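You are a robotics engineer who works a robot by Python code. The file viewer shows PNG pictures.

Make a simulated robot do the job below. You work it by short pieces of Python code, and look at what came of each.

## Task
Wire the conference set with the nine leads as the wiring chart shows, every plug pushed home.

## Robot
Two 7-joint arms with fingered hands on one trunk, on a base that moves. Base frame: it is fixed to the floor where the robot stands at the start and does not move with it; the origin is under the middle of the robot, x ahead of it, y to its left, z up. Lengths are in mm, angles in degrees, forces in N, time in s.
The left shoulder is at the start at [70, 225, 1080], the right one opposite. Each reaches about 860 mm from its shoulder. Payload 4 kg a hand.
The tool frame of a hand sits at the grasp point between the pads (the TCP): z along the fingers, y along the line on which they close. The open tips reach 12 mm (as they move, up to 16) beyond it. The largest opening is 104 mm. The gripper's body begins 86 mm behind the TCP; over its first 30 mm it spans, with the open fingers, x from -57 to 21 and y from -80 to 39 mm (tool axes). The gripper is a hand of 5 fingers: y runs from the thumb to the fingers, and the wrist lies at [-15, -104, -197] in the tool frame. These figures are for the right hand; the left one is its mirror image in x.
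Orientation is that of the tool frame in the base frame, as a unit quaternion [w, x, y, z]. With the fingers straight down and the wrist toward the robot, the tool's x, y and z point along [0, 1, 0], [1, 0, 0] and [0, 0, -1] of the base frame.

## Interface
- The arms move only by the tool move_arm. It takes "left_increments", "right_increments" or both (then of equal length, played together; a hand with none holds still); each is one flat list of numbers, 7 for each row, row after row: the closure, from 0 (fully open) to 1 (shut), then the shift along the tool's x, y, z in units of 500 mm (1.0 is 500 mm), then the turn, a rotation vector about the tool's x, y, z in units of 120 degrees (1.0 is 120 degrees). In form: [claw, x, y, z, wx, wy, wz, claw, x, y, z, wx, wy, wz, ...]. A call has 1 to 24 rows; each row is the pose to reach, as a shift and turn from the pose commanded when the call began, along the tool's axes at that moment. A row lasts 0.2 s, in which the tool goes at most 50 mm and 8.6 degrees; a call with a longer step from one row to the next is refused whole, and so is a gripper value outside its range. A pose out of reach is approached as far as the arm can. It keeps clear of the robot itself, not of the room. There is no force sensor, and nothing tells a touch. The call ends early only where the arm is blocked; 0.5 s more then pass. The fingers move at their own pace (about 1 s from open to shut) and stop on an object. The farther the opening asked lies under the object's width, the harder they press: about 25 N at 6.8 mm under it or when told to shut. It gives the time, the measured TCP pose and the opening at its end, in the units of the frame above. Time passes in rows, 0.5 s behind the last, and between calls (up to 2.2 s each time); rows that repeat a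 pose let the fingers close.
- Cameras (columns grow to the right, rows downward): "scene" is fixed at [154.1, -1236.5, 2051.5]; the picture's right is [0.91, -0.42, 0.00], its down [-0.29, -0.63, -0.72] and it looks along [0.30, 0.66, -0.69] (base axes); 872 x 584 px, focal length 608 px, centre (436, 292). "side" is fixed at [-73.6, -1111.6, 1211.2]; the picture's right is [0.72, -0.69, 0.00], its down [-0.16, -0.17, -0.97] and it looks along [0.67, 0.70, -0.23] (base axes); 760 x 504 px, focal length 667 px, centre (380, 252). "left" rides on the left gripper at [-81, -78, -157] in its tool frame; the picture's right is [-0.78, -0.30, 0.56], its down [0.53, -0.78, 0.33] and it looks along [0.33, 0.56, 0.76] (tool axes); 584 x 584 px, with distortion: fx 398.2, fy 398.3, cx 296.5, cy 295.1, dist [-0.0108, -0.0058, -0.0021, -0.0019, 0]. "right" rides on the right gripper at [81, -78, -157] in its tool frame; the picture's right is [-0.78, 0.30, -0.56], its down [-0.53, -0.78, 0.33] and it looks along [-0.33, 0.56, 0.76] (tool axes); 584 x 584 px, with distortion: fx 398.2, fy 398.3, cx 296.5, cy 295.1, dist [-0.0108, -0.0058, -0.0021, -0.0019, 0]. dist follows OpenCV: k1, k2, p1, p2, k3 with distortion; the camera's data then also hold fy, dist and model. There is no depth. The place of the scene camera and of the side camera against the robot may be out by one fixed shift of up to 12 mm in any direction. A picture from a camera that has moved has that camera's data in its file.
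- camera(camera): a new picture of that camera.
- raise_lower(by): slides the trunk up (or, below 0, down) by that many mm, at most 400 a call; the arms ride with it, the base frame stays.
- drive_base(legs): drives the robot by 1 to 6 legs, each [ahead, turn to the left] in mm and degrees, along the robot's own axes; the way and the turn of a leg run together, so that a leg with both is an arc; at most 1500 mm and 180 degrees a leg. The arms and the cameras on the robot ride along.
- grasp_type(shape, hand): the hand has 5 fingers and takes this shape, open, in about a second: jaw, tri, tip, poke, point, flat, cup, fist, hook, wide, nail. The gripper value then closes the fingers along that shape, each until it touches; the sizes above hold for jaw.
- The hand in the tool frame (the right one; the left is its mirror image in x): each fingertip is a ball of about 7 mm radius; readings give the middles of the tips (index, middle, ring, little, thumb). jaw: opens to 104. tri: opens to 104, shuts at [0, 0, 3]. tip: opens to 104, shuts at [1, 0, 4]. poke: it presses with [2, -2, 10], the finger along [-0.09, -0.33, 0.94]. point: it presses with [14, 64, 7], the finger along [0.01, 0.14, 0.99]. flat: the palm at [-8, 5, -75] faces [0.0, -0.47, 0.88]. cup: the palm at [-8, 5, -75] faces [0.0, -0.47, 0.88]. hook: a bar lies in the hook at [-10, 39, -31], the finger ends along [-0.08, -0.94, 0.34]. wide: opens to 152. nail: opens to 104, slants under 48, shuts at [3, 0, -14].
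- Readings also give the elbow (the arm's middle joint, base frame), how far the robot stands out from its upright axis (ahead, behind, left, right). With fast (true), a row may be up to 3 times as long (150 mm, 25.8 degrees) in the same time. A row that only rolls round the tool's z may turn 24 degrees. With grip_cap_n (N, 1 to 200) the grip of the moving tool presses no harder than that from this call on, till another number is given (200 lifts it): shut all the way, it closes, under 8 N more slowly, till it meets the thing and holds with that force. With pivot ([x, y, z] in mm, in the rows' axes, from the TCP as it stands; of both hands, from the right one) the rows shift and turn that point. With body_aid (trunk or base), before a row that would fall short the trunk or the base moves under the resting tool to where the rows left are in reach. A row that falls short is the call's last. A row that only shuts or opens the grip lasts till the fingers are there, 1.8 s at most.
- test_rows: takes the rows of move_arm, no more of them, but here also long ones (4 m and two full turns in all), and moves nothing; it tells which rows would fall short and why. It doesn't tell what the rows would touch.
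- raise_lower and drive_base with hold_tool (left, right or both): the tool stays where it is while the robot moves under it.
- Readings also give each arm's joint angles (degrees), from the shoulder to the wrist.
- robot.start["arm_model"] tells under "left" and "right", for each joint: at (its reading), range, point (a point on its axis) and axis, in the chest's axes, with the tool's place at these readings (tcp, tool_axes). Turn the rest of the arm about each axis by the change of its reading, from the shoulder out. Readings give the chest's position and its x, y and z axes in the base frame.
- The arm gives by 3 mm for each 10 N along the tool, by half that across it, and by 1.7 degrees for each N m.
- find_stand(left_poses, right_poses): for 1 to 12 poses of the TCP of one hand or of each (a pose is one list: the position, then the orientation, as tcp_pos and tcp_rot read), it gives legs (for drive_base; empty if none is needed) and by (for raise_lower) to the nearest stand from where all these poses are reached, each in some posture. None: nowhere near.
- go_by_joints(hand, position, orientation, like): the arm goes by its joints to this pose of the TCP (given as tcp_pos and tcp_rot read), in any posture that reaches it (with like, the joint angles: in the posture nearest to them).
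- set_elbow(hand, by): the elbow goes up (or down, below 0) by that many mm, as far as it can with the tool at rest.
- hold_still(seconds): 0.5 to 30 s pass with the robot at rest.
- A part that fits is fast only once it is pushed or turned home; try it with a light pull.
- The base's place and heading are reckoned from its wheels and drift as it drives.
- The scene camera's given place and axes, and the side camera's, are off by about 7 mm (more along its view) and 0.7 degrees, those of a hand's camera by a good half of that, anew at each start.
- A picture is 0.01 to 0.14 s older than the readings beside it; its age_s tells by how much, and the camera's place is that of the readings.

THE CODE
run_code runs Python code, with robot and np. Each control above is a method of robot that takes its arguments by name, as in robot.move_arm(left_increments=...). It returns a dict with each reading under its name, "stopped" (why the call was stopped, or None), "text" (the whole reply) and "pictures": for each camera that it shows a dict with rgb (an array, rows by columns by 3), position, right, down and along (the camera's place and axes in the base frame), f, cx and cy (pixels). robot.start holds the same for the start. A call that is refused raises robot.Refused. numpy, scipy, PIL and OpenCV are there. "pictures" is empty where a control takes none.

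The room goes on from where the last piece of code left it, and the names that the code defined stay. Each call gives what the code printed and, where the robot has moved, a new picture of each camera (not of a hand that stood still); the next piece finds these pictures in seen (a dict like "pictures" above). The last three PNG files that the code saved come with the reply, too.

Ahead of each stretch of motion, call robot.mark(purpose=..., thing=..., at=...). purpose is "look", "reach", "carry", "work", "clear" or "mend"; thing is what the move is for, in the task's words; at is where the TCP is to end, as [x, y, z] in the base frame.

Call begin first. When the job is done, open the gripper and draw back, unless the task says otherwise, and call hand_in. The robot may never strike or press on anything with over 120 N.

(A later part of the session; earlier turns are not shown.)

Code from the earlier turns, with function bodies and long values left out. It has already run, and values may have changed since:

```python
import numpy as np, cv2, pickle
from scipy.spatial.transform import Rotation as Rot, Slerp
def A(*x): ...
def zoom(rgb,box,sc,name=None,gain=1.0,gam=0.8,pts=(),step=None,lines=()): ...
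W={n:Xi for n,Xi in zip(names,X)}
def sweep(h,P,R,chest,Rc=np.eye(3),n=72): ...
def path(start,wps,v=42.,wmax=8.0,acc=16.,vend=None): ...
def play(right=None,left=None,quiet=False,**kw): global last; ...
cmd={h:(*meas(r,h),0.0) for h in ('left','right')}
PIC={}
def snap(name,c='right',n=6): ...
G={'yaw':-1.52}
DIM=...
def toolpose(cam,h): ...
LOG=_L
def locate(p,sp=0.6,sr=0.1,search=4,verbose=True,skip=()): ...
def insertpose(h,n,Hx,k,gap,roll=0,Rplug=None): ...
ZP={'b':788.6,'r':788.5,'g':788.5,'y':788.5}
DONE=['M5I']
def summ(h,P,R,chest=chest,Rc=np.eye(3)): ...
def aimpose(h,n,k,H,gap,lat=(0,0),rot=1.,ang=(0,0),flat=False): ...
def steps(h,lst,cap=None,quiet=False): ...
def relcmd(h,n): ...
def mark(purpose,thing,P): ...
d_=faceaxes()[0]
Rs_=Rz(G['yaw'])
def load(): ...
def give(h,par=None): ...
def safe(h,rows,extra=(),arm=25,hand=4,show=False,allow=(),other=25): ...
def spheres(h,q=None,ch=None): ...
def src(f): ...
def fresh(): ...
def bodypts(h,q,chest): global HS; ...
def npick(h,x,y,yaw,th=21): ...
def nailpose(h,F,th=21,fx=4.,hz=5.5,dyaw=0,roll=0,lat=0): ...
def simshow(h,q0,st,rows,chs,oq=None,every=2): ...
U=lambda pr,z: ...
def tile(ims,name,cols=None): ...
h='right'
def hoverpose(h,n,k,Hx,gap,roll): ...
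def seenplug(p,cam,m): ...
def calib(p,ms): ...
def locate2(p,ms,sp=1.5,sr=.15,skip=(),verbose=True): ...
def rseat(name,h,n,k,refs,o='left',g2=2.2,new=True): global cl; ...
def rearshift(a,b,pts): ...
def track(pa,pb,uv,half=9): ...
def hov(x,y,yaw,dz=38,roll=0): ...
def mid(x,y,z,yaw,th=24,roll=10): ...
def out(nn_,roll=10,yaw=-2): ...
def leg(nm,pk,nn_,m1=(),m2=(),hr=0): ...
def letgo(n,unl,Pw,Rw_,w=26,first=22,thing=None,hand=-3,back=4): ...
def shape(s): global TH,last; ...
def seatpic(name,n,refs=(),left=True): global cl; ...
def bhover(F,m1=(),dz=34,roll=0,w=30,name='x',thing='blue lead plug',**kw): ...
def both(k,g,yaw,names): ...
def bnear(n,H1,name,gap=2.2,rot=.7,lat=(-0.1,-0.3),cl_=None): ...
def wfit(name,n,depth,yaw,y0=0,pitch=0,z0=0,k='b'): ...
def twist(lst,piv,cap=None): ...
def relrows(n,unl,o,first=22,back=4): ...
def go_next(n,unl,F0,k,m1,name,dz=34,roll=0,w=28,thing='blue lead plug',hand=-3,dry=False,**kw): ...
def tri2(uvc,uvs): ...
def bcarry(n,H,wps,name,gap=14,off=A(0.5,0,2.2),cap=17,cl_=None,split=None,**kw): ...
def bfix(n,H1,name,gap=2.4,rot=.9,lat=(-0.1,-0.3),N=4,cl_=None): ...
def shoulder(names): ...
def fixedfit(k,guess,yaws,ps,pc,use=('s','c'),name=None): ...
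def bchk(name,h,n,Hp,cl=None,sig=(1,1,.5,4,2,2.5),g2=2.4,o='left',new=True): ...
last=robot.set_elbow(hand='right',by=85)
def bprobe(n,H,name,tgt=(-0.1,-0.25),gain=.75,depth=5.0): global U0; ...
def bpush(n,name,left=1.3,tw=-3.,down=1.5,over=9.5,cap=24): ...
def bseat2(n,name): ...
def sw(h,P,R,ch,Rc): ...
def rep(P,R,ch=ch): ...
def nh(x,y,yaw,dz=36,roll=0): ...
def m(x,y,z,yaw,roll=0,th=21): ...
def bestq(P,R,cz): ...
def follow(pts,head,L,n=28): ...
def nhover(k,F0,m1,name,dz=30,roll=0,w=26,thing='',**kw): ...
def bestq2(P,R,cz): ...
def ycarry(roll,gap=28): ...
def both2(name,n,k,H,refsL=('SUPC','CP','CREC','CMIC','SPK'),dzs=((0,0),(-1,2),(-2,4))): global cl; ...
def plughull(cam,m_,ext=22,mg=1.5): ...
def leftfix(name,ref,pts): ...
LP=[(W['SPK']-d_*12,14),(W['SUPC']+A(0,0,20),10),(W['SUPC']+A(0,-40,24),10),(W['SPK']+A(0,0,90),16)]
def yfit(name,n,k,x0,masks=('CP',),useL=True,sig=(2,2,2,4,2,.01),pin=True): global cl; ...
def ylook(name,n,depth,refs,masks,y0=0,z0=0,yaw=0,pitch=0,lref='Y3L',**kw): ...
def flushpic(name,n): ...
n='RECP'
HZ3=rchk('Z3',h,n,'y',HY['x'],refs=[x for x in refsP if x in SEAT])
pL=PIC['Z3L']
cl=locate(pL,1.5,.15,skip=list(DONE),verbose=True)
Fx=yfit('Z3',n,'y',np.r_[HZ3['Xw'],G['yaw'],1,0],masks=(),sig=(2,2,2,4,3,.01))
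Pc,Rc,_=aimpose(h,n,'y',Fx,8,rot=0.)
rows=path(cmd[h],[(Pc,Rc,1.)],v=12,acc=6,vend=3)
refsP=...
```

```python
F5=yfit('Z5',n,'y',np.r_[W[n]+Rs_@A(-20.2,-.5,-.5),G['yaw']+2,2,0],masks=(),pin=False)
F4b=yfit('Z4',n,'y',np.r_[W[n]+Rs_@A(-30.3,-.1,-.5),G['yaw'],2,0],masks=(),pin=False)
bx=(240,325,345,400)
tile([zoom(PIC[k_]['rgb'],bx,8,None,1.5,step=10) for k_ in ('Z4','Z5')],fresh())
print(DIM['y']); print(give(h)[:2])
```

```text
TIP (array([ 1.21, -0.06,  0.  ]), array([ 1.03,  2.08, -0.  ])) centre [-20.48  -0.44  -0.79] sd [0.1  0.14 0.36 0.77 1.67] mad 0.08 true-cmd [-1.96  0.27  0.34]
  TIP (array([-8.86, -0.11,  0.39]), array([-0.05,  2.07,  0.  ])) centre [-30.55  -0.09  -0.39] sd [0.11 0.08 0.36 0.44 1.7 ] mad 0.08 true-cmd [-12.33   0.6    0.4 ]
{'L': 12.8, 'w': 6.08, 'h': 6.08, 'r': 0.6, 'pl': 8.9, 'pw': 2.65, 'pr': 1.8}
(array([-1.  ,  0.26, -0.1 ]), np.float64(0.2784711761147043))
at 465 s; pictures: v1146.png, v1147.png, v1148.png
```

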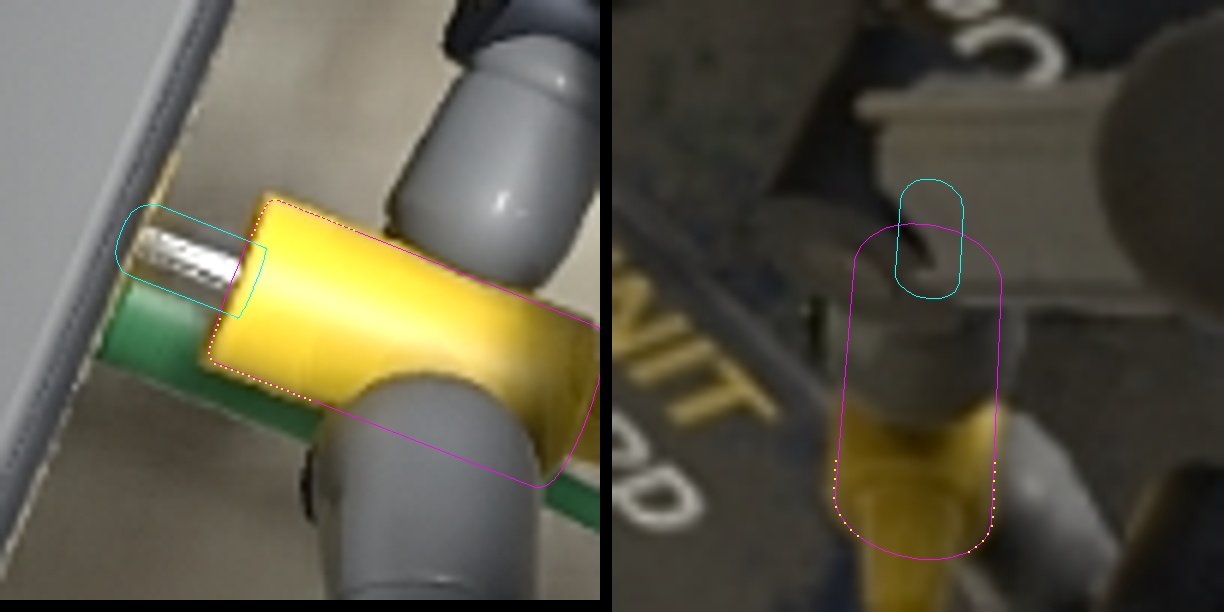

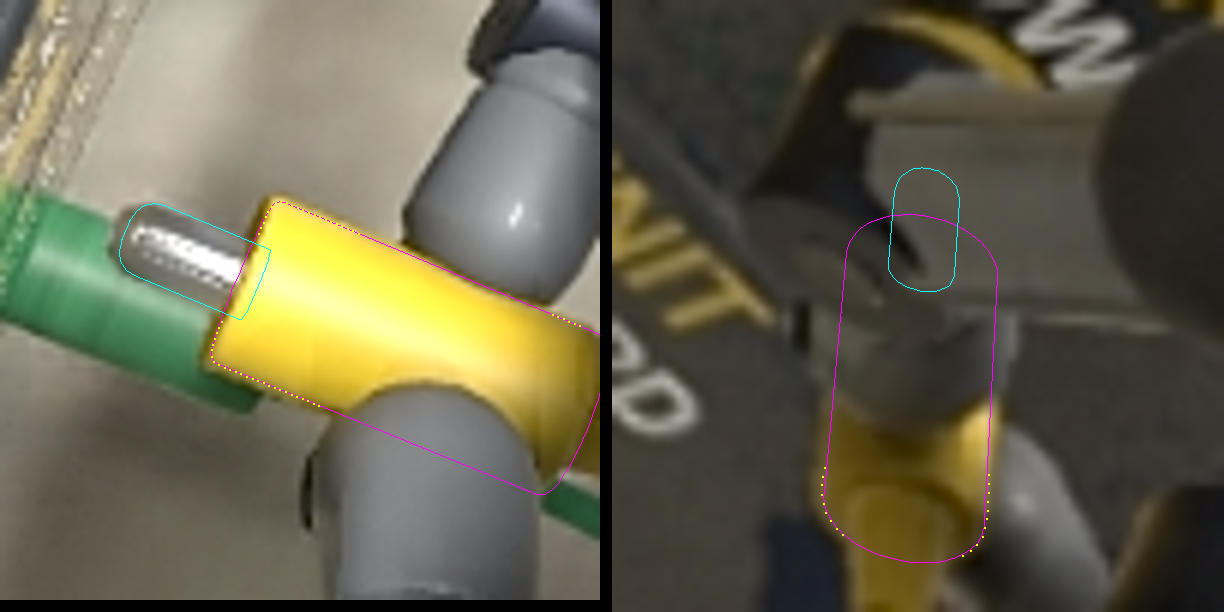

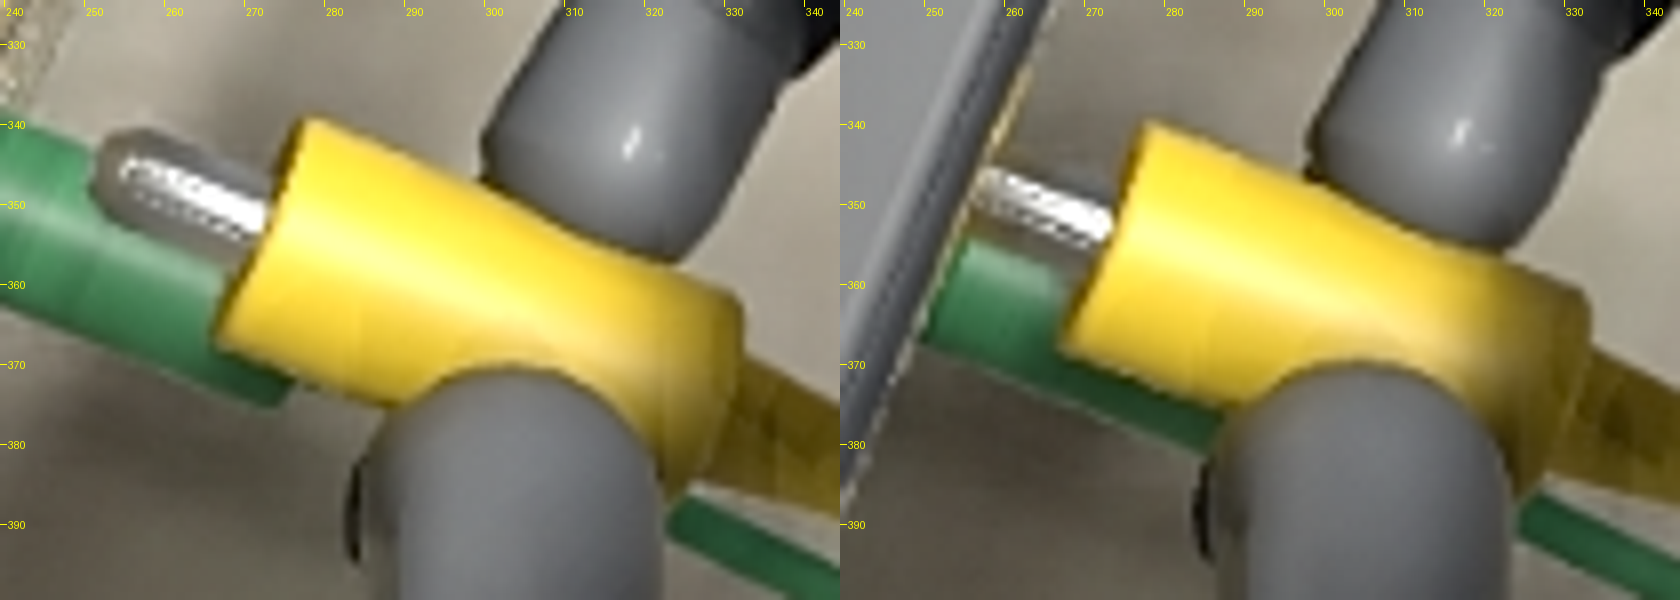

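```python
for nm,dep in (('Y4',-8),('Y5',1.5),('Y6',8.9)):
    p=PIC[nm]; print(nm,[k_ for k_ in p.keys()],p['r'].get('right_tcp_pos'))
    Fq=yfit(nm,'SUPR','y',np.r_[W['SUPR']+Rs_@A(dep-21.7,0,0),G['yaw'],2,0],masks=('CP',),pin=False); print('   tool',Rs_.T@(Fq['Pt']-W['SUPR']),[x for x in (p.get('cmd'),) if x is not None])
print(LOG[193][2][0]-W['SUPR'],LOG[194][2][0]-W['SUPR'],LOG[195][2][0]-W['SUPR'],LOG[196][2][0]-W['SUPR'])
print(Rs_.T@(F4b['Pt']-W[n]),Rs_.T@(F5['Pt']-W[n]))
```

```text
Y4 ['position', 'right', 'down', 'along', 'f', 'cx', 'cy', 'fy', 'dist', 'model', 'age_s', 'rgb', 'h', 'r', 'cmd', 'dpose', 'man', 'rings'] [847.4, 112.3, 904.6]
  TIP (array([-8.47,  0.43, -0.51]), array([1.38, 2.2 , 0.  ])) centre [-30.15  -0.09  -1.34] sd [0.16 0.09 0.4  0.74 1.84] mad 0.07 true-cmd [-12.37  72.91   0.16]
   tool [-31.81   4.53 -14.76] [(array([846.3 , 111.69, 902.62]), array([[ 0.93, -0.03,  0.37],
       [-0.2 , -0.87,  0.44],
       [ 0.31, -0.48, -0.82]]), 1.0)]
Y5 ['position', 'right', 'down', 'along', 'f', 'cx', 'cy', 'fy', 'dist', 'model', 'age_s', 'rgb', 'h', 'r', 'cmd', 'dpose', 'man', 'rings'] [855.5, 112.4, 904.6]
  TIP (array([1.19, 0.09, 0.36]), array([0.04, 1.85, 0.  ])) centre [-20.5    0.08  -0.34] sd [0.15 0.12 0.43 0.94 1.79] mad 0.03 true-cmd [-2.47 73.43  1.25]
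   tool [-21.92   5.06 -13.67] [(array([857.49, 111.33, 903.55]), array([[ 0.93, -0.06,  0.36],
       [-0.22, -0.87,  0.43],
       [ 0.28, -0.48, -0.83]]), 1.0)]
Y6 ['position', 'right', 'down', 'along', 'f', 'cx', 'cy', 'fy', 'dist', 'model', 'age_s', 'rgb', 'h', 'r', 'cmd', 'dpose', 'man', 'rings'] [865.5, 110.7, 905.1]
  TIP (array([ 8.62, -0.42,  1.31]), array([-0.93,  2.31, -0.  ])) centre [-13.06  -0.06   0.43] sd [0.77 0.2  0.54 1.7  1.86] mad 0.08 true-cmd [ 5.91 73.32  1.81]
   tool [-13.54   4.95 -13.11] [(array([869.94, 109.28, 903.35]), array([[ 0.93, -0.06,  0.36],
       [-0.22, -0.87,  0.43],
       [ 0.28, -0.48, -0.83]]), 1.0)]
[-31.8    4.61 -14.95] [-20.61   4.25 -14.02] [ -8.16   2.2  -14.22] [ -5.69   1.23 -14.52]
[-31.79   2.42 -14.49] [-21.42   2.08 -14.54]
at 465 s; pictures: v1149.png, v1150.png, v1151.png
```

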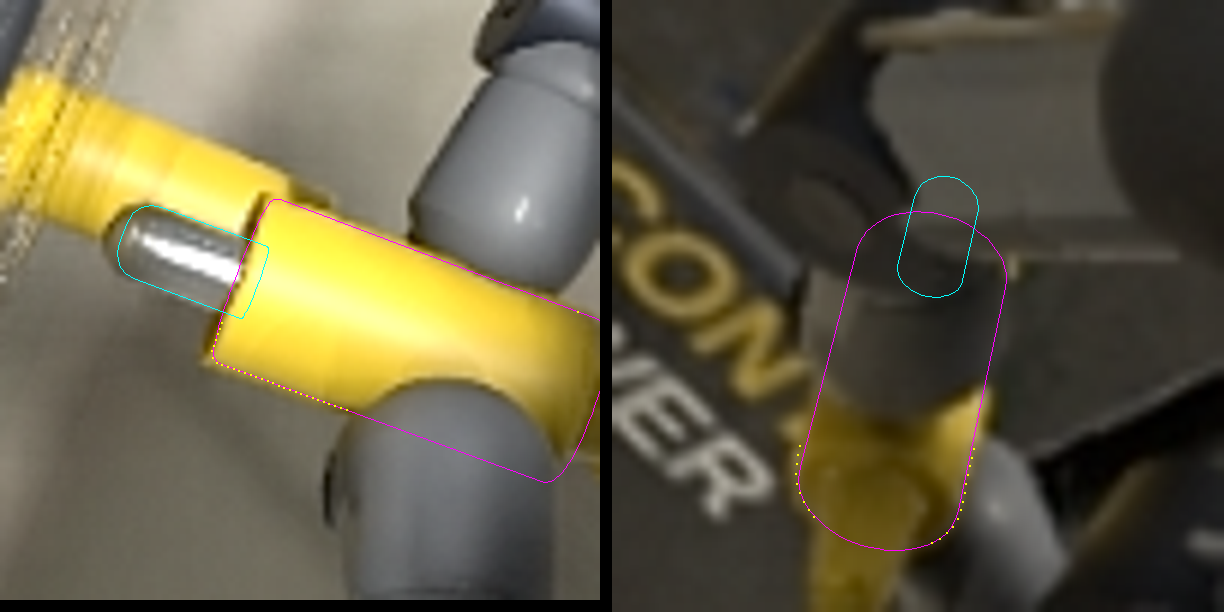

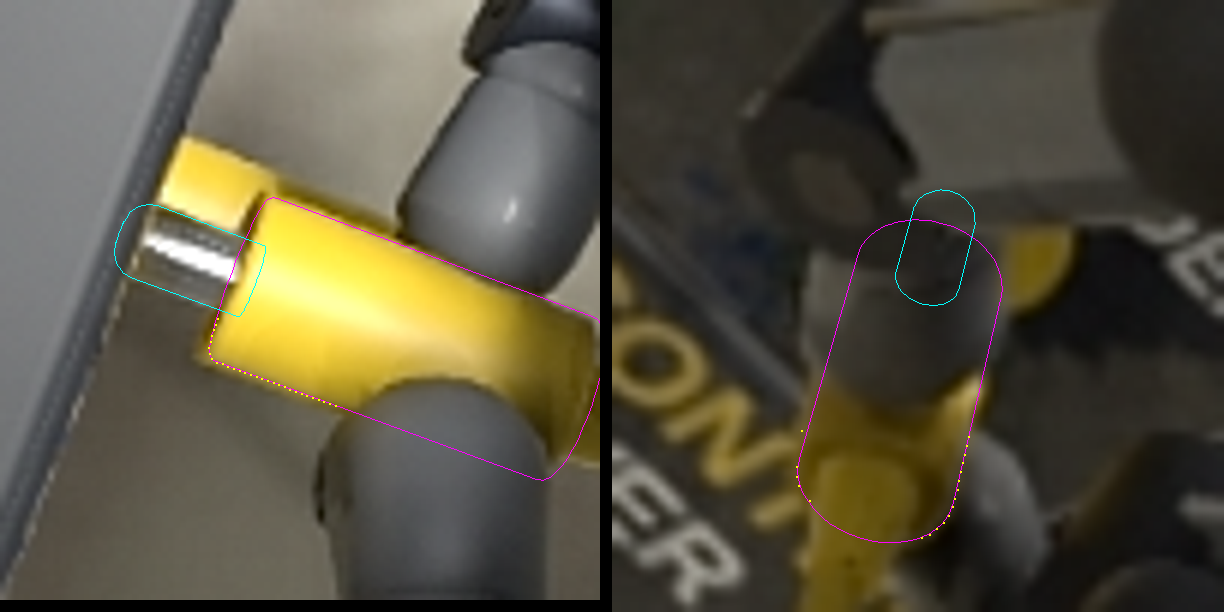

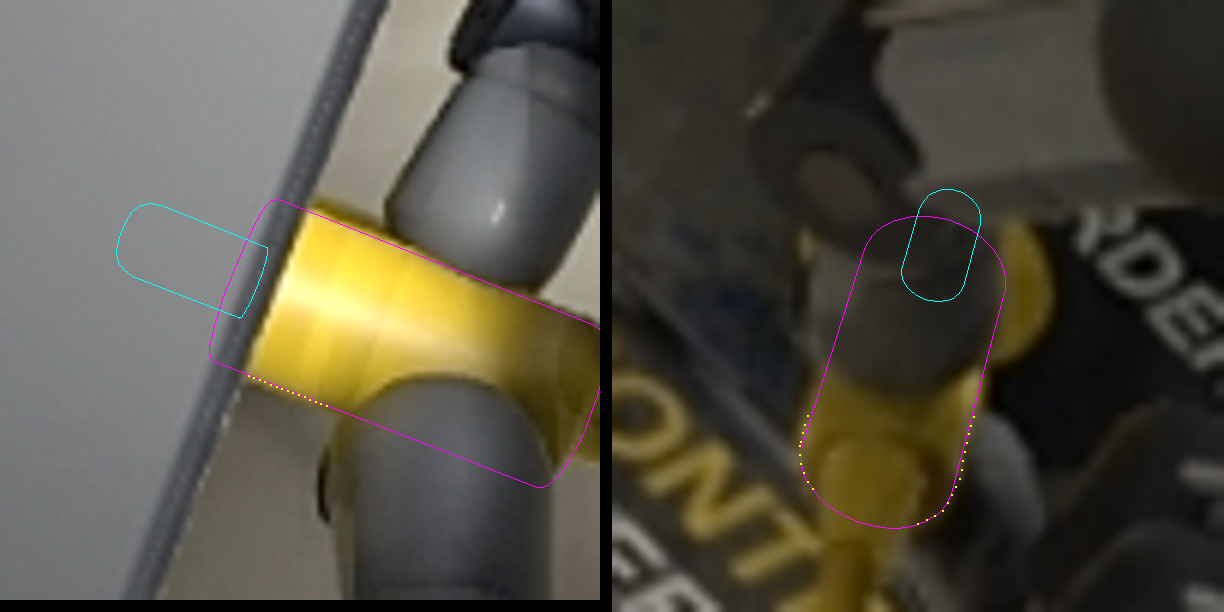

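```python
mark('work','yellow lead plug into RECORDER POWER',cmd[h][0]+d_*12.5)
steps(h,[(2.5,0,.4),(5.5,-.1,.6),(8.3,-.4,.6),(10.6,-.8,.5),(12.6,-1.2,.4)],cap=24)
F6=ylook('Z6',n,8.6,refsP,('CREC',),pitch=2,lref='Z3L',pin=False)
flushpic('Z6',n)
```

```text
r t466.0 [864.9  39.  904.3] err [-4.39  1.27  1.25] [-0.19 -0.11  0.14] w 5.4 q [  99.   -2. -107.   70.  -98.   90.   -7.] el [ 654. -195. 1170.] cz 1127.6
  left: shifts [[0.98, 0.16], [-0.32, -0.26], [-0.69, -0.42], [0.27, 0.14]] res [[0.1, 0.1], [0.06, 0.06], [-0.21, -0.01], [-0.04, -0.45]]
  fix [-0.72 -0.34 -1.08  0.05 -0.02 -0.11] {'*CMIC': [1.0, 0.5], '*CP': [-0.2, 0.0], '*SUPR': [0.0, -0.1], '*M1I': [-0.4, -0.3]}
  load [ -2.87 -10.27   0.54] [3.2, 8.6, -12.4] [2.9, -11.4, -15.4] cmd [ -6.86   0.61 -14.48]
  TIP (array([ 7.4 , -0.63,  0.91]), array([-2.49,  1.83, -0.  ])) centre [-14.27   0.32   0.22] sd [0.15 0.2  0.4  0.95 1.78] mad 0.06 true-cmd [-5.69  2.13  1.35]
at 466 s; pictures: scene, right, side, v1152.png, v1153.png
```

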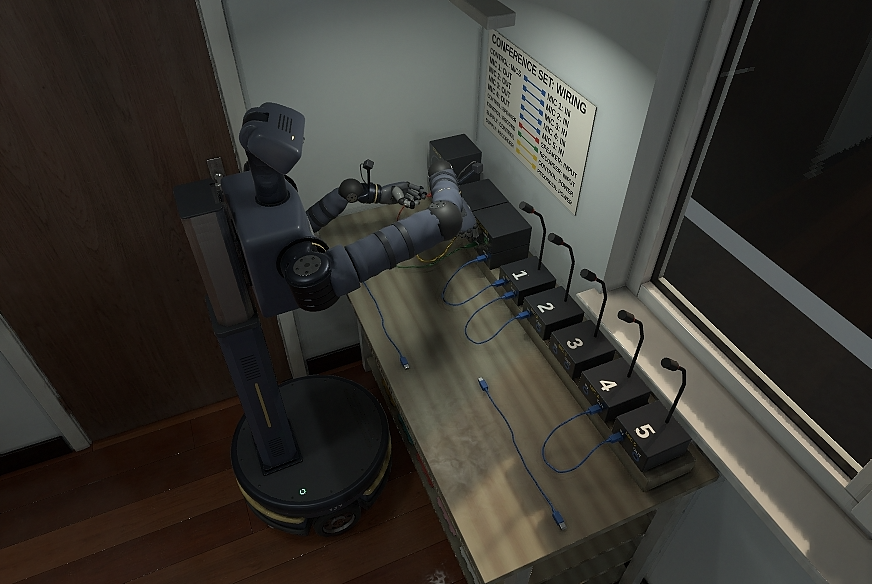

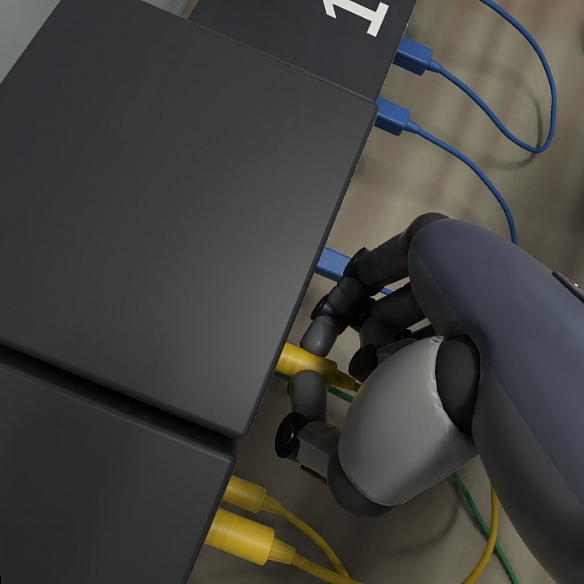

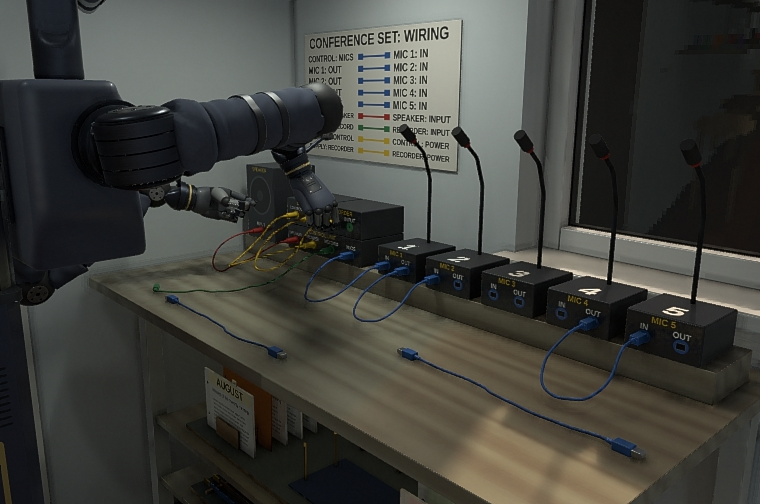

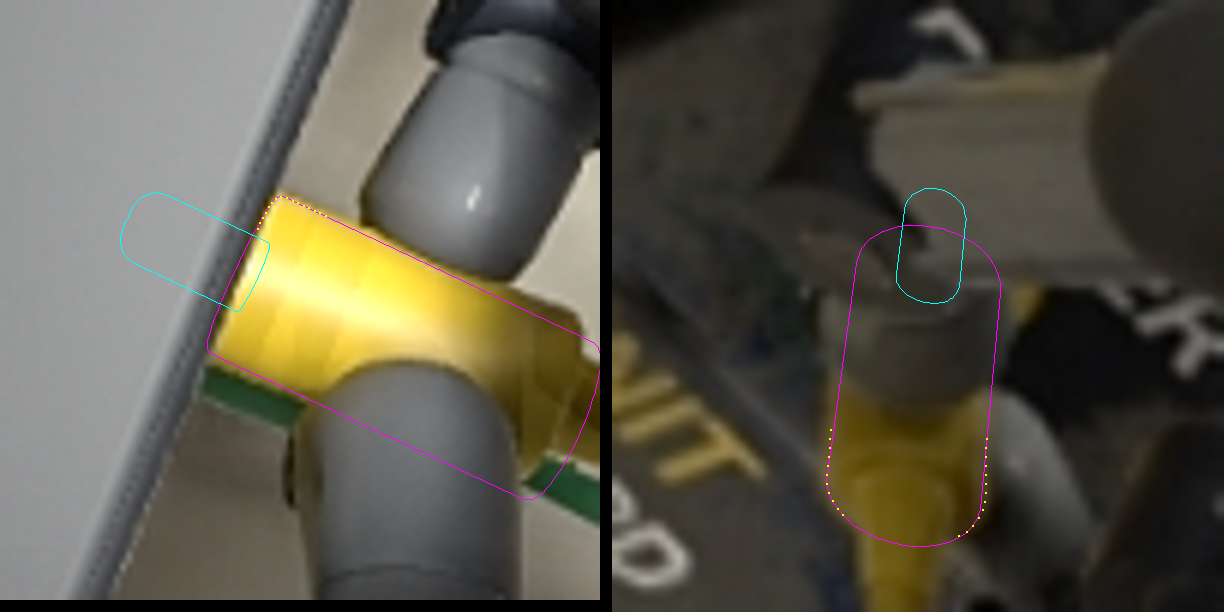

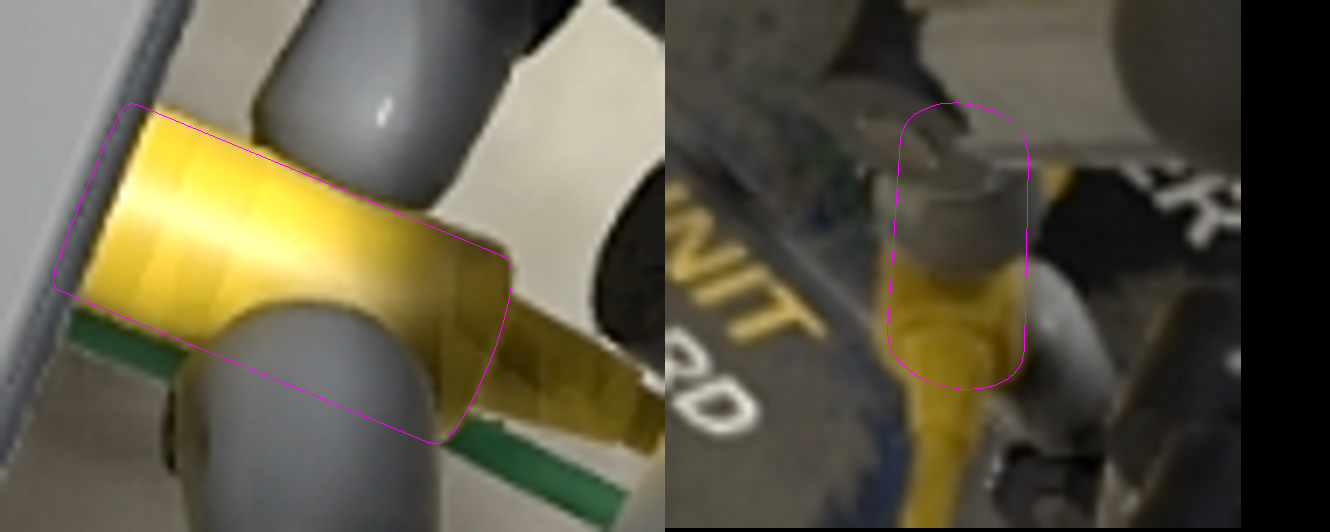

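```python
refsP=['CP','SUPR','M1I']
locate2(PIC['Z6'],refsP)
steps(h,[(1.2,-.4,0),(2.2,-.8,-.1)],cap=25)
p=snap('Z7',h,5); pL=snap('Z7L','left',6); leftfix('Z7L','Z3L',LP); cam=locate2(p,refsP); Pt,Rt=toolpose(cam,h); print('true-cmd',Rs_.T@(Pt-cmd[h][0]),'cmd',relcmd(h,n),load(),last[h+'_fingertips'][0],last[h+'_fingertips'][4])
flushpic('Z6',n); flushpic('Z7',n)
```

```text
fix [-0.85 -0.24 -1.33 -0.01  0.03 -0.15] {'*CP': [-0.0, 0.1], '*SUPR': [0.0, -0.0], '*M1I': [-0.0, -0.0]}
r t466.6 [865.2  38.9 904.3] err [-6.26  2.03  1.35] [-0.21 -0.13  0.25] w 5.5 q [  99.   -2. -107.   70.  -98.   90.   -7.] el [ 654. -195. 1170.] cz 1127.9
  left: shifts [[1.26, 0.71], [-0.66, -0.04], [-0.98, -0.31], [-0.04, 0.59]] res [[0.12, 0.1], [0.05, 0.05], [-0.13, -0.0], [-0.04, -0.85]]
  fix [-0.86 -0.26 -1.23 -0.01  0.04 -0.15] {'*CP': [-0.0, 0.1], '*SUPR': [0.0, -0.0], '*M1I': [-0.0, -0.0]}
true-cmd [-7.71  3.    1.3 ] cmd [ -4.66  -0.19 -14.58] [ -3.73 -14.28   1.11] [3.2, 8.6, -12.4] [2.9, -11.4, -15.4]
at 467 s; pictures: scene, side, v1154.png, v1155.png
```

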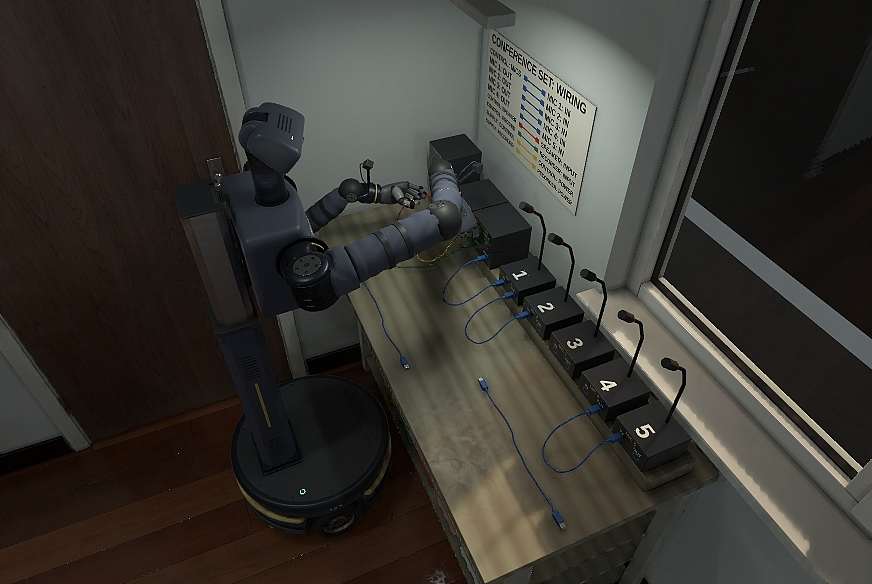

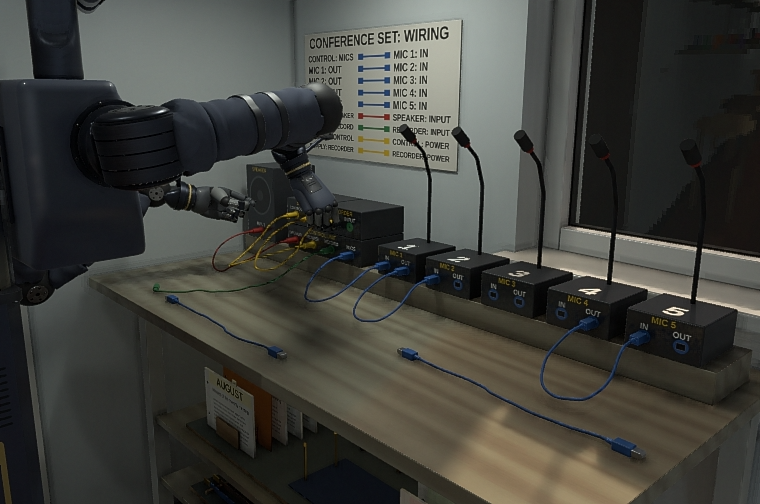

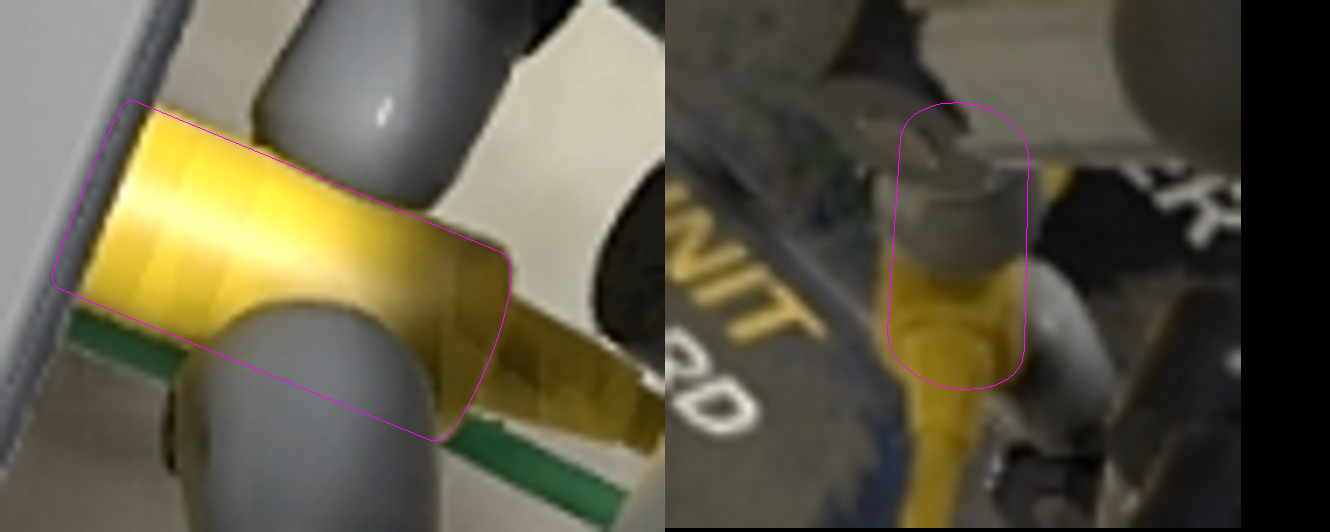

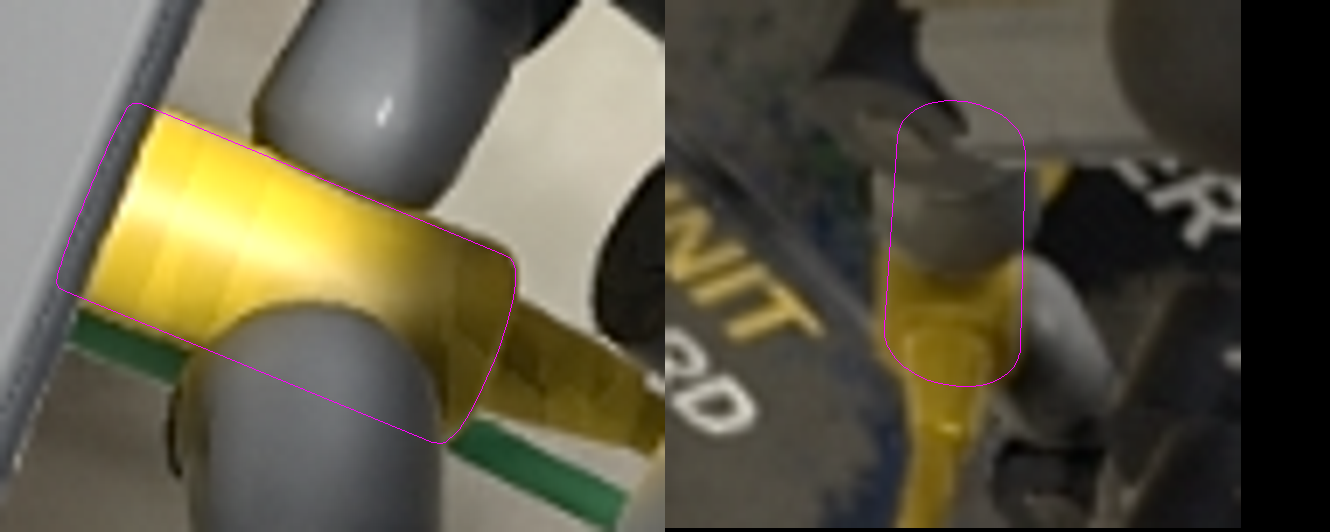

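```python
DONE.append('RECP')
ps=snap('Z7s','scene',8); pc=snap('Z7c','side',8)
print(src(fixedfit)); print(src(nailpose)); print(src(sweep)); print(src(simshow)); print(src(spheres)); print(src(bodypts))
tile([zoom(ps['rgb'],(335,215,495,310),7,None,2.,step=20),zoom(pc['rgb'],(130,230,360,320),5,None,2.,step=20)],fresh(),cols=1)
```

```text
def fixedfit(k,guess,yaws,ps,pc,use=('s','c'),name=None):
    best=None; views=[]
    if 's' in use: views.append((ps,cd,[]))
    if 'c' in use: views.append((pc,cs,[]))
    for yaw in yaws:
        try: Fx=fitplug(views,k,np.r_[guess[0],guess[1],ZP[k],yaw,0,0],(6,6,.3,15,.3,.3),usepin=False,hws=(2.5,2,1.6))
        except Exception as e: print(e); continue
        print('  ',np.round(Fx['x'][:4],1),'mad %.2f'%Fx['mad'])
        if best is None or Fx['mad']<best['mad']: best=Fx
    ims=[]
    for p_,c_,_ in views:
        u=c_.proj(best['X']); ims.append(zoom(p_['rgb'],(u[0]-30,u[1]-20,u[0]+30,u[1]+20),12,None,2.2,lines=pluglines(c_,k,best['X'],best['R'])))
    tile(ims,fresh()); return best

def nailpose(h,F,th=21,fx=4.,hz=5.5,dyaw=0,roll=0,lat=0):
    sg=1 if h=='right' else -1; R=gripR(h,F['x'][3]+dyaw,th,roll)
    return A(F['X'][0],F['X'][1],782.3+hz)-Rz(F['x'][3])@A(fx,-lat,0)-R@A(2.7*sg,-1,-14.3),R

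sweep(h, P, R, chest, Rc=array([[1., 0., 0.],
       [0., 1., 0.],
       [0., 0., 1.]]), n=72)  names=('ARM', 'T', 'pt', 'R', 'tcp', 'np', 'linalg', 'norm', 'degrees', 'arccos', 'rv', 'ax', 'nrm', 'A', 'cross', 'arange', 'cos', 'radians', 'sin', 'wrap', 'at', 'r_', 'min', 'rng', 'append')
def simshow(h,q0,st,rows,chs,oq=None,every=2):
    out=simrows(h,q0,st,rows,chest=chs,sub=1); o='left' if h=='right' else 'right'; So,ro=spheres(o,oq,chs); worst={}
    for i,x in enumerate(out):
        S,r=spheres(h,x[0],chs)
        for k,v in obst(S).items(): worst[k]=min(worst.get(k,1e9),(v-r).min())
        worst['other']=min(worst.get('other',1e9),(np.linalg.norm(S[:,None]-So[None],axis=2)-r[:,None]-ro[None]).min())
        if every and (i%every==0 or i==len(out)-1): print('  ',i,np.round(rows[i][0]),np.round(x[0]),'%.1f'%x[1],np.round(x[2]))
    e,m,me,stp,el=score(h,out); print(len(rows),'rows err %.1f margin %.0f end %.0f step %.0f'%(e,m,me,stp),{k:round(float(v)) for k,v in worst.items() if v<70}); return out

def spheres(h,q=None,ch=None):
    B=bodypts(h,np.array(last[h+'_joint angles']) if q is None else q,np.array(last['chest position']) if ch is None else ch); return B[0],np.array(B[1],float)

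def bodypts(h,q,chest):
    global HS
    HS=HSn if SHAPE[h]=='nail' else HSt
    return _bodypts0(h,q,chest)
at 467 s; pictures: v1156.png
```

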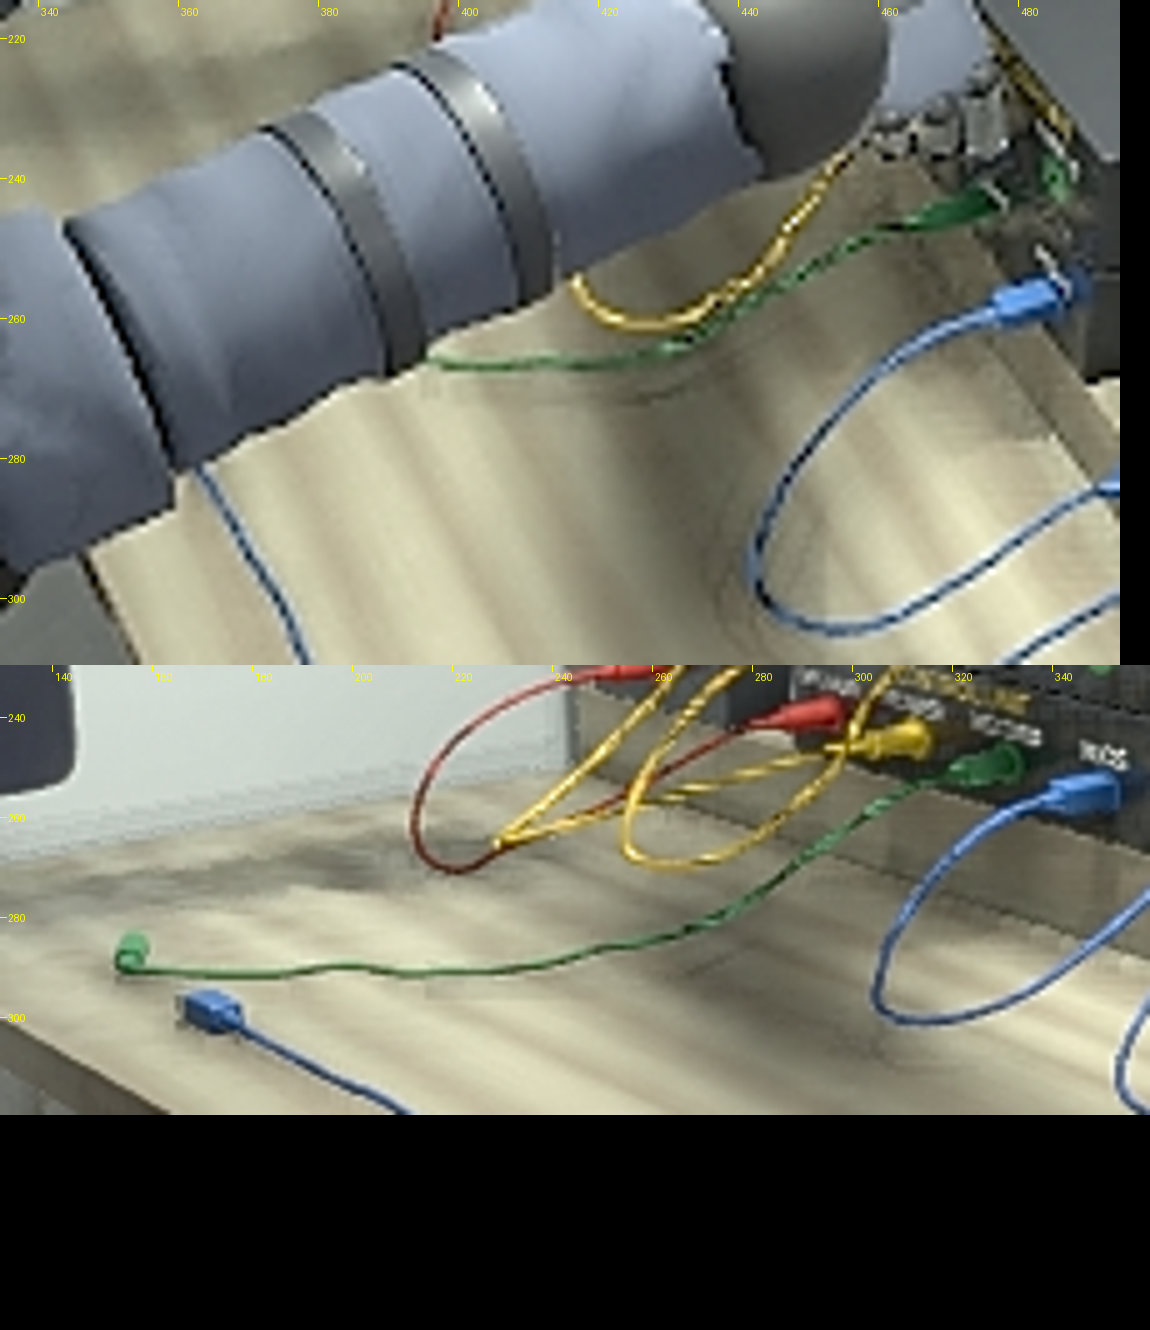

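```python
print(DIM['g'],ZP)
S,r_=spheres('left'); print(np.round(np.c_[S,r_][22:]))
print(last['chest position'],last['left_joint angles'])
for chz in (1127,1180,1240,1300):
    print('chest',chz)
    for yaw in (65,80,95,110,125,135,145,160):
        P,R=npick(h,544,233,yaw); print('  ',yaw,summ(h,P,R,A(258.6,1,chz)))
```

```text
{'L': 12.8, 'w': 6.08, 'h': 6.08, 'r': 0.6, 'pl': 14.0, 'pw': 1.75, 'pr': 1.2} {'b': 788.5, 'r': 788.3, 'g': 788.3, 'y': 788.3}
[[ 325.  260. 1035.   55.]
 [ 324.  289.  957.   55.]
 [ 323.  317.  880.   55.]
 [ 322.  340.  818.   58.]
 [ 372.  326.  853.   50.]
 [ 421.  312.  888.   48.]
 [ 471.  299.  923.   45.]
 [ 520.  285.  958.   42.]]
[256.4, 1.1, 1127.9] [-4.4, 20.1, 0.5, 135.1, 21.9, -53.2, 89.8]
chest 1127
   65 
   80 pos -5..20 | neg -5..70
   95 pos -15..10 80..90 | neg -15..90
   110 pos -15..-15 80..105 | neg -15..105
   125 pos 60..120 | neg -15..120
   135 pos 30..125 | neg -10..125
   145 pos 10..130 | neg -10..130
   160 pos 30..130 | neg -5..130
chest 1180
   65 pos 5..25 | neg 5..40
   80 pos -15..20 | neg -15..70
   95 pos -25..10 85..90 | neg -25..90
   110 pos -25..-20 95..105 | neg -25..105
   125 pos 85..115 | neg -20..115
   135 pos 40..115 | neg -20..120
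   145 pos 10..120 | neg -15..125
   160 pos -10..-5 35..125 | neg -10..125
chest 1240
   65 pos -5..25 | neg -5..45
   80 pos -25..25 | neg -25..70
   95 pos -30..15 | neg -30..85
   110 pos -30..-20 | neg -30..100
   125 neg -25..110
   135 neg -25..115
   145 pos 15..105 | neg -20..120
   160 pos -10..0 45..120 | neg -10..120
chest 1300
   65 pos -5..25 | neg -5..40
   80 pos -25..25 | neg -25..65
   95 pos -30..20 | neg -30..85
   110 pos -30..-15 | neg -30..95
   125 neg -30..105
   135 neg -25..110
   145 pos 20..90 | neg -20..115
   160 pos -15..15 60..115 | neg -15..115
at 467 s; pictures: none, as the robot has not moved
```

```python
for chz in (1180,1240):
    ch=A(258.6,1,chz); So,ro=spheres('left',None,ch)
    for yaw in (65,80):
        P,R=npick(h,544,233,yaw)
        for s in sweep(h,P,R,ch):
            if s[3]>4 and s[1][1]<90 and s[0]%10==0:
                S,r_=spheres(h,s[1],ch); print(chz,yaw,s[0],np.round(s[1]),'el',np.round(s[2]),'m %.0f'%s[3],'other %.0f'%(np.linalg.norm(S[:,None]-So[None],axis=2)-r_[:,None]-ro[None]).min())
print(robot.start['arm_model']['right'])
```

```text
1180 65 10.0 [  11.  -18.  -83.   88.  -33. -100.  108.] el [ 390. -102.  879.] m 5 other -37
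1180 65 10.0 [ 11. -18. -83.  88. 147. 100. -72.] el [ 390. -102.  879.] m 5 other -37
1180 65 20.0 [  18.  -18.  -88.   88.  -25. -103.  114.] el [ 425. -105.  887.] m 5 other -37
1180 65 20.0 [ 18. -18. -88.  88. 155. 103. -66.] el [ 425. -105.  887.] m 5 other -37
1180 65 30.0 [  25.  -18.  -93.   88.  -16. -106.  121.] el [ 459. -104.  901.] m 5 other -37
1180 65 40.0 [  32.  -18.  -99.   88.   -7. -107.  128.] el [ 490. -101.  919.] m 5 other -37
1180 80 -10.0 [ -3. -16. -70.  95. -41. -82.  82.] el [ 317. -112.  869.] m 7 other -26
1180 80 -10.0 [ -3. -16. -70.  95. 139.  82. -98.] el [ 317. -112.  869.] m 7 other -26
1180 80 0.0 [  4. -14. -75.  95. -35. -87.  88.] el [ 354. -123.  866.] m 9 other -26
1180 80 0.0 [  4. -14. -75.  95. 145.  87. -92.] el [ 354. -123.  866.] m 9 other -26
1180 80 10.0 [ 11. -13. -81.  95. -29. -91.  94.] el [ 392. -131.  869.] m 10 other -26
1180 80 10.0 [ 11. -13. -81.  95. 151.  91. -86.] el [ 392. -131.  869.] m 10 other -26
1180 80 20.0 [ 18. -12. -86.  95. -22. -94. 101.] el [ 429. -135.  878.] m 11 other -26
1180 80 20.0 [ 18. -12. -86.  95. 158.  94. -79.] el [ 429. -135.  878.] m 6 other -26
1180 80 30.0 [ 25. -12. -92.  95. -15. -96. 108.] el [ 465. -136.  892.] m 11 other -26
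1180 80 40.0 [ 33. -12. -97.  95.  -8. -98. 115.] el [ 498. -133.  911.] m 11 other -26
1180 80 50.0 [  40.  -14. -102.   95.    0.  -98.  123.] el [ 528. -127.  935.] m 9 other -26
1180 80 60.0 [  47.  -15. -108.   95.    8.  -98.  131.] el [ 554. -117.  963.] m 8 other -26
1180 80 70.0 [  54.  -18. -113.   95.   15.  -96.  138.] el [ 574. -105.  993.] m 5 other -26
1240 65 0.0 [  4. -18. -78.  79. -41. -88. 109.] el [ 352. -105.  932.] m 5 other 11
1240 65 0.0 [  4. -18. -78.  79. 139.  88. -71.] el [ 352. -105.  932.] m 5 other 11
1240 65 10.0 [ 10. -17. -84.  79. -33. -92. 114.] el [ 385. -110.  935.] m 6 other 11
1240 65 10.0 [ 10. -17. -84.  79. 147.  92. -66.] el [ 385. -110.  935.] m 6 other 11
1240 65 20.0 [ 17. -16. -90.  79. -25. -95. 120.] el [ 417. -112.  942.] m 7 other 11
1240 65 20.0 [ 17. -16. -90.  79. 155.  95. -60.] el [ 417. -112.  942.] m 7 other 11
1240 65 30.0 [ 23. -17. -96.  79. -17. -97. 126.] el [ 448. -110.  953.] m 6 other 11
1240 65 40.0 [  29.  -18. -102.   79.   -9.  -99.  132.] el [ 476. -105.  969.] m 5 other 11
1240 80 -20.0 [-10. -17. -64.  86. -47. -69.  83.] el [ 285. -109.  933.] m 6 other 13
1240 80 -20.0 [-10. -17. -64.  86. 133.  69. -97.] el [ 285. -109.  933.] m 6 other 13
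1240 80 -10.0 [ -3. -14. -69.  86. -42. -74.  88.] el [ 317. -123.  925.] m 9 other 13
1240 80 -10.0 [ -3. -14. -69.  86. 138.  74. -92.] el [ 317. -123.  925.] m 9 other 13
1240 80 0.0 [  3. -12. -75.  86. -36. -78.  94.] el [ 351. -134.  923.] m 11 other 13
1240 80 0.0 [  3. -12. -75.  86. 144.  78. -86.] el [ 351. -134.  923.] m 11 other 13
1240 80 10.0 [ 10. -11. -82.  86. -30. -82. 100.] el [ 386. -140.  925.] m 12 other 13
1240 80 10.0 [ 10. -11. -82.  86. 150.  82. -80.] el [ 386. -140.  925.] m 12 other 13
1240 80 20.0 [ 17. -11. -88.  86. -24. -85. 106.] el [ 421. -144.  933.] m 12 other 13
1240 80 20.0 [ 17. -11. -88.  86. 156.  85. -74.] el [ 421. -144.  933.] m 8 other 13
1240 80 30.0 [ 23. -11. -94.  86. -17. -88. 113.] el [ 454. -143.  945.] m 12 other 13
1240 80 40.0 [  30.  -11. -100.   86.  -10.  -89.  120.] el [ 485. -139.  962.] m 12 other 13
1240 80 50.0 [  37.  -13. -106.   86.   -3.  -90.  127.] el [ 513. -131.  982.] m 10 other 13
1240 80 60.0 [  43.  -15. -112.   86.    4.  -90.  134.] el [ 537. -119. 1006.] m 8 other 13
1240 80 70.0 [  49.  -18. -118.   86.   11.  -89.  141.] el [ 556. -105. 1032.] m 5 other 13
{'at': [17.38, 122.79, 16.68, 114.12, 116.53, -72.86, 30.53], 'range': [[-66.0, 170.0], [-23.0, 147.0], [-147.0, 147.0], [2.0, 144.0], [-164.0, 164.0], [-115.0, 115.0], [-172.0, 172.0]], 'point': [[69.8, -154.8, 0.1], [69.8, -224.8, 0.1], [53.8, -308.1, 51.3], [33.3, -499.1, 181.0], [120.0, -465.1, 220.5], [296.0, -362.7, 275.3], [329.1, -362.7, 231.4]], 'axis': [[0.0, -1.0, 0.0001], [-0.9543, 0.0, -0.2988], [-0.1618, -0.8406, 0.5169], [-0.5145, 0.5188, 0.6827], [0.8347, 0.4854, 0.2601], [0.4056, -0.8613, 0.3059], [0.602, -0.0002, -0.7985]], 'slides': [False, False, False, False, False, False, False], 'tcp': [400.5, -347.8, 78.1], 'tool_axes':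 [[0.0001, 1.0, -0.0001], [1.0, -0.0001, 0.0002], [0.0002, -0.0001, -1.0]]}
at 467 s; pictures: none, as the robot has not moved
```

```python
def q_(R): x=Rot.from_matrix(R).as_quat(); return [float(x[3]),float(x[0]),float(x[1]),float(x[2])]
for yaw in (65,75,85,95,110,125,135):
    for th in (21,):
        P,R=npick(h,544,233,yaw,th)
        try: r=robot.find_stand(right_poses=[[float(v) for v in P]+q_(R)]); print(yaw,th,r['text'][:200])
        except Exception as e: print(yaw,e)
for roll in (0,10,20):
    P,R=insertpose(h,'RECI',A(1.5,1.5,14,0,0,0),'g',-14,roll); print(roll,[ (chz,summ(h,P,R,A(258.6,1,chz))) for chz in (1127,1240)])
```

```text
65 21 legs: [[0.0, 15.0]]
by: -100.0
75 21 legs: [[0.0, -45.0], [-106.1, 0.0], [0.0, 45.0]]
by: 0.0
85 21 legs: [[0.0, -45.0], [-106.1, 0.0], [0.0, 45.0]]
by: 0.0
95 21 legs: [[-75.0, 0.0]]
by: 0.0
110 21 legs: []
by: -100.0
125 21 legs: []
by: 0.0
135 21 legs: []
by: 0.0
0 [(1127, 'pos 100..150 | neg 100..105'), (1240, 'pos 80..140 | neg 80..95')]
10 [(1127, 'pos 90..150 | neg 90..90'), (1240, 'pos 5..5 65..145 | neg 5..5 65..80')]
20 [(1127, 'pos 75..150 | neg 75..80'), (1240, 'pos 0..5 50..145 | neg 0..15 35..75')]
at 467 s; pictures: scene, side
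```

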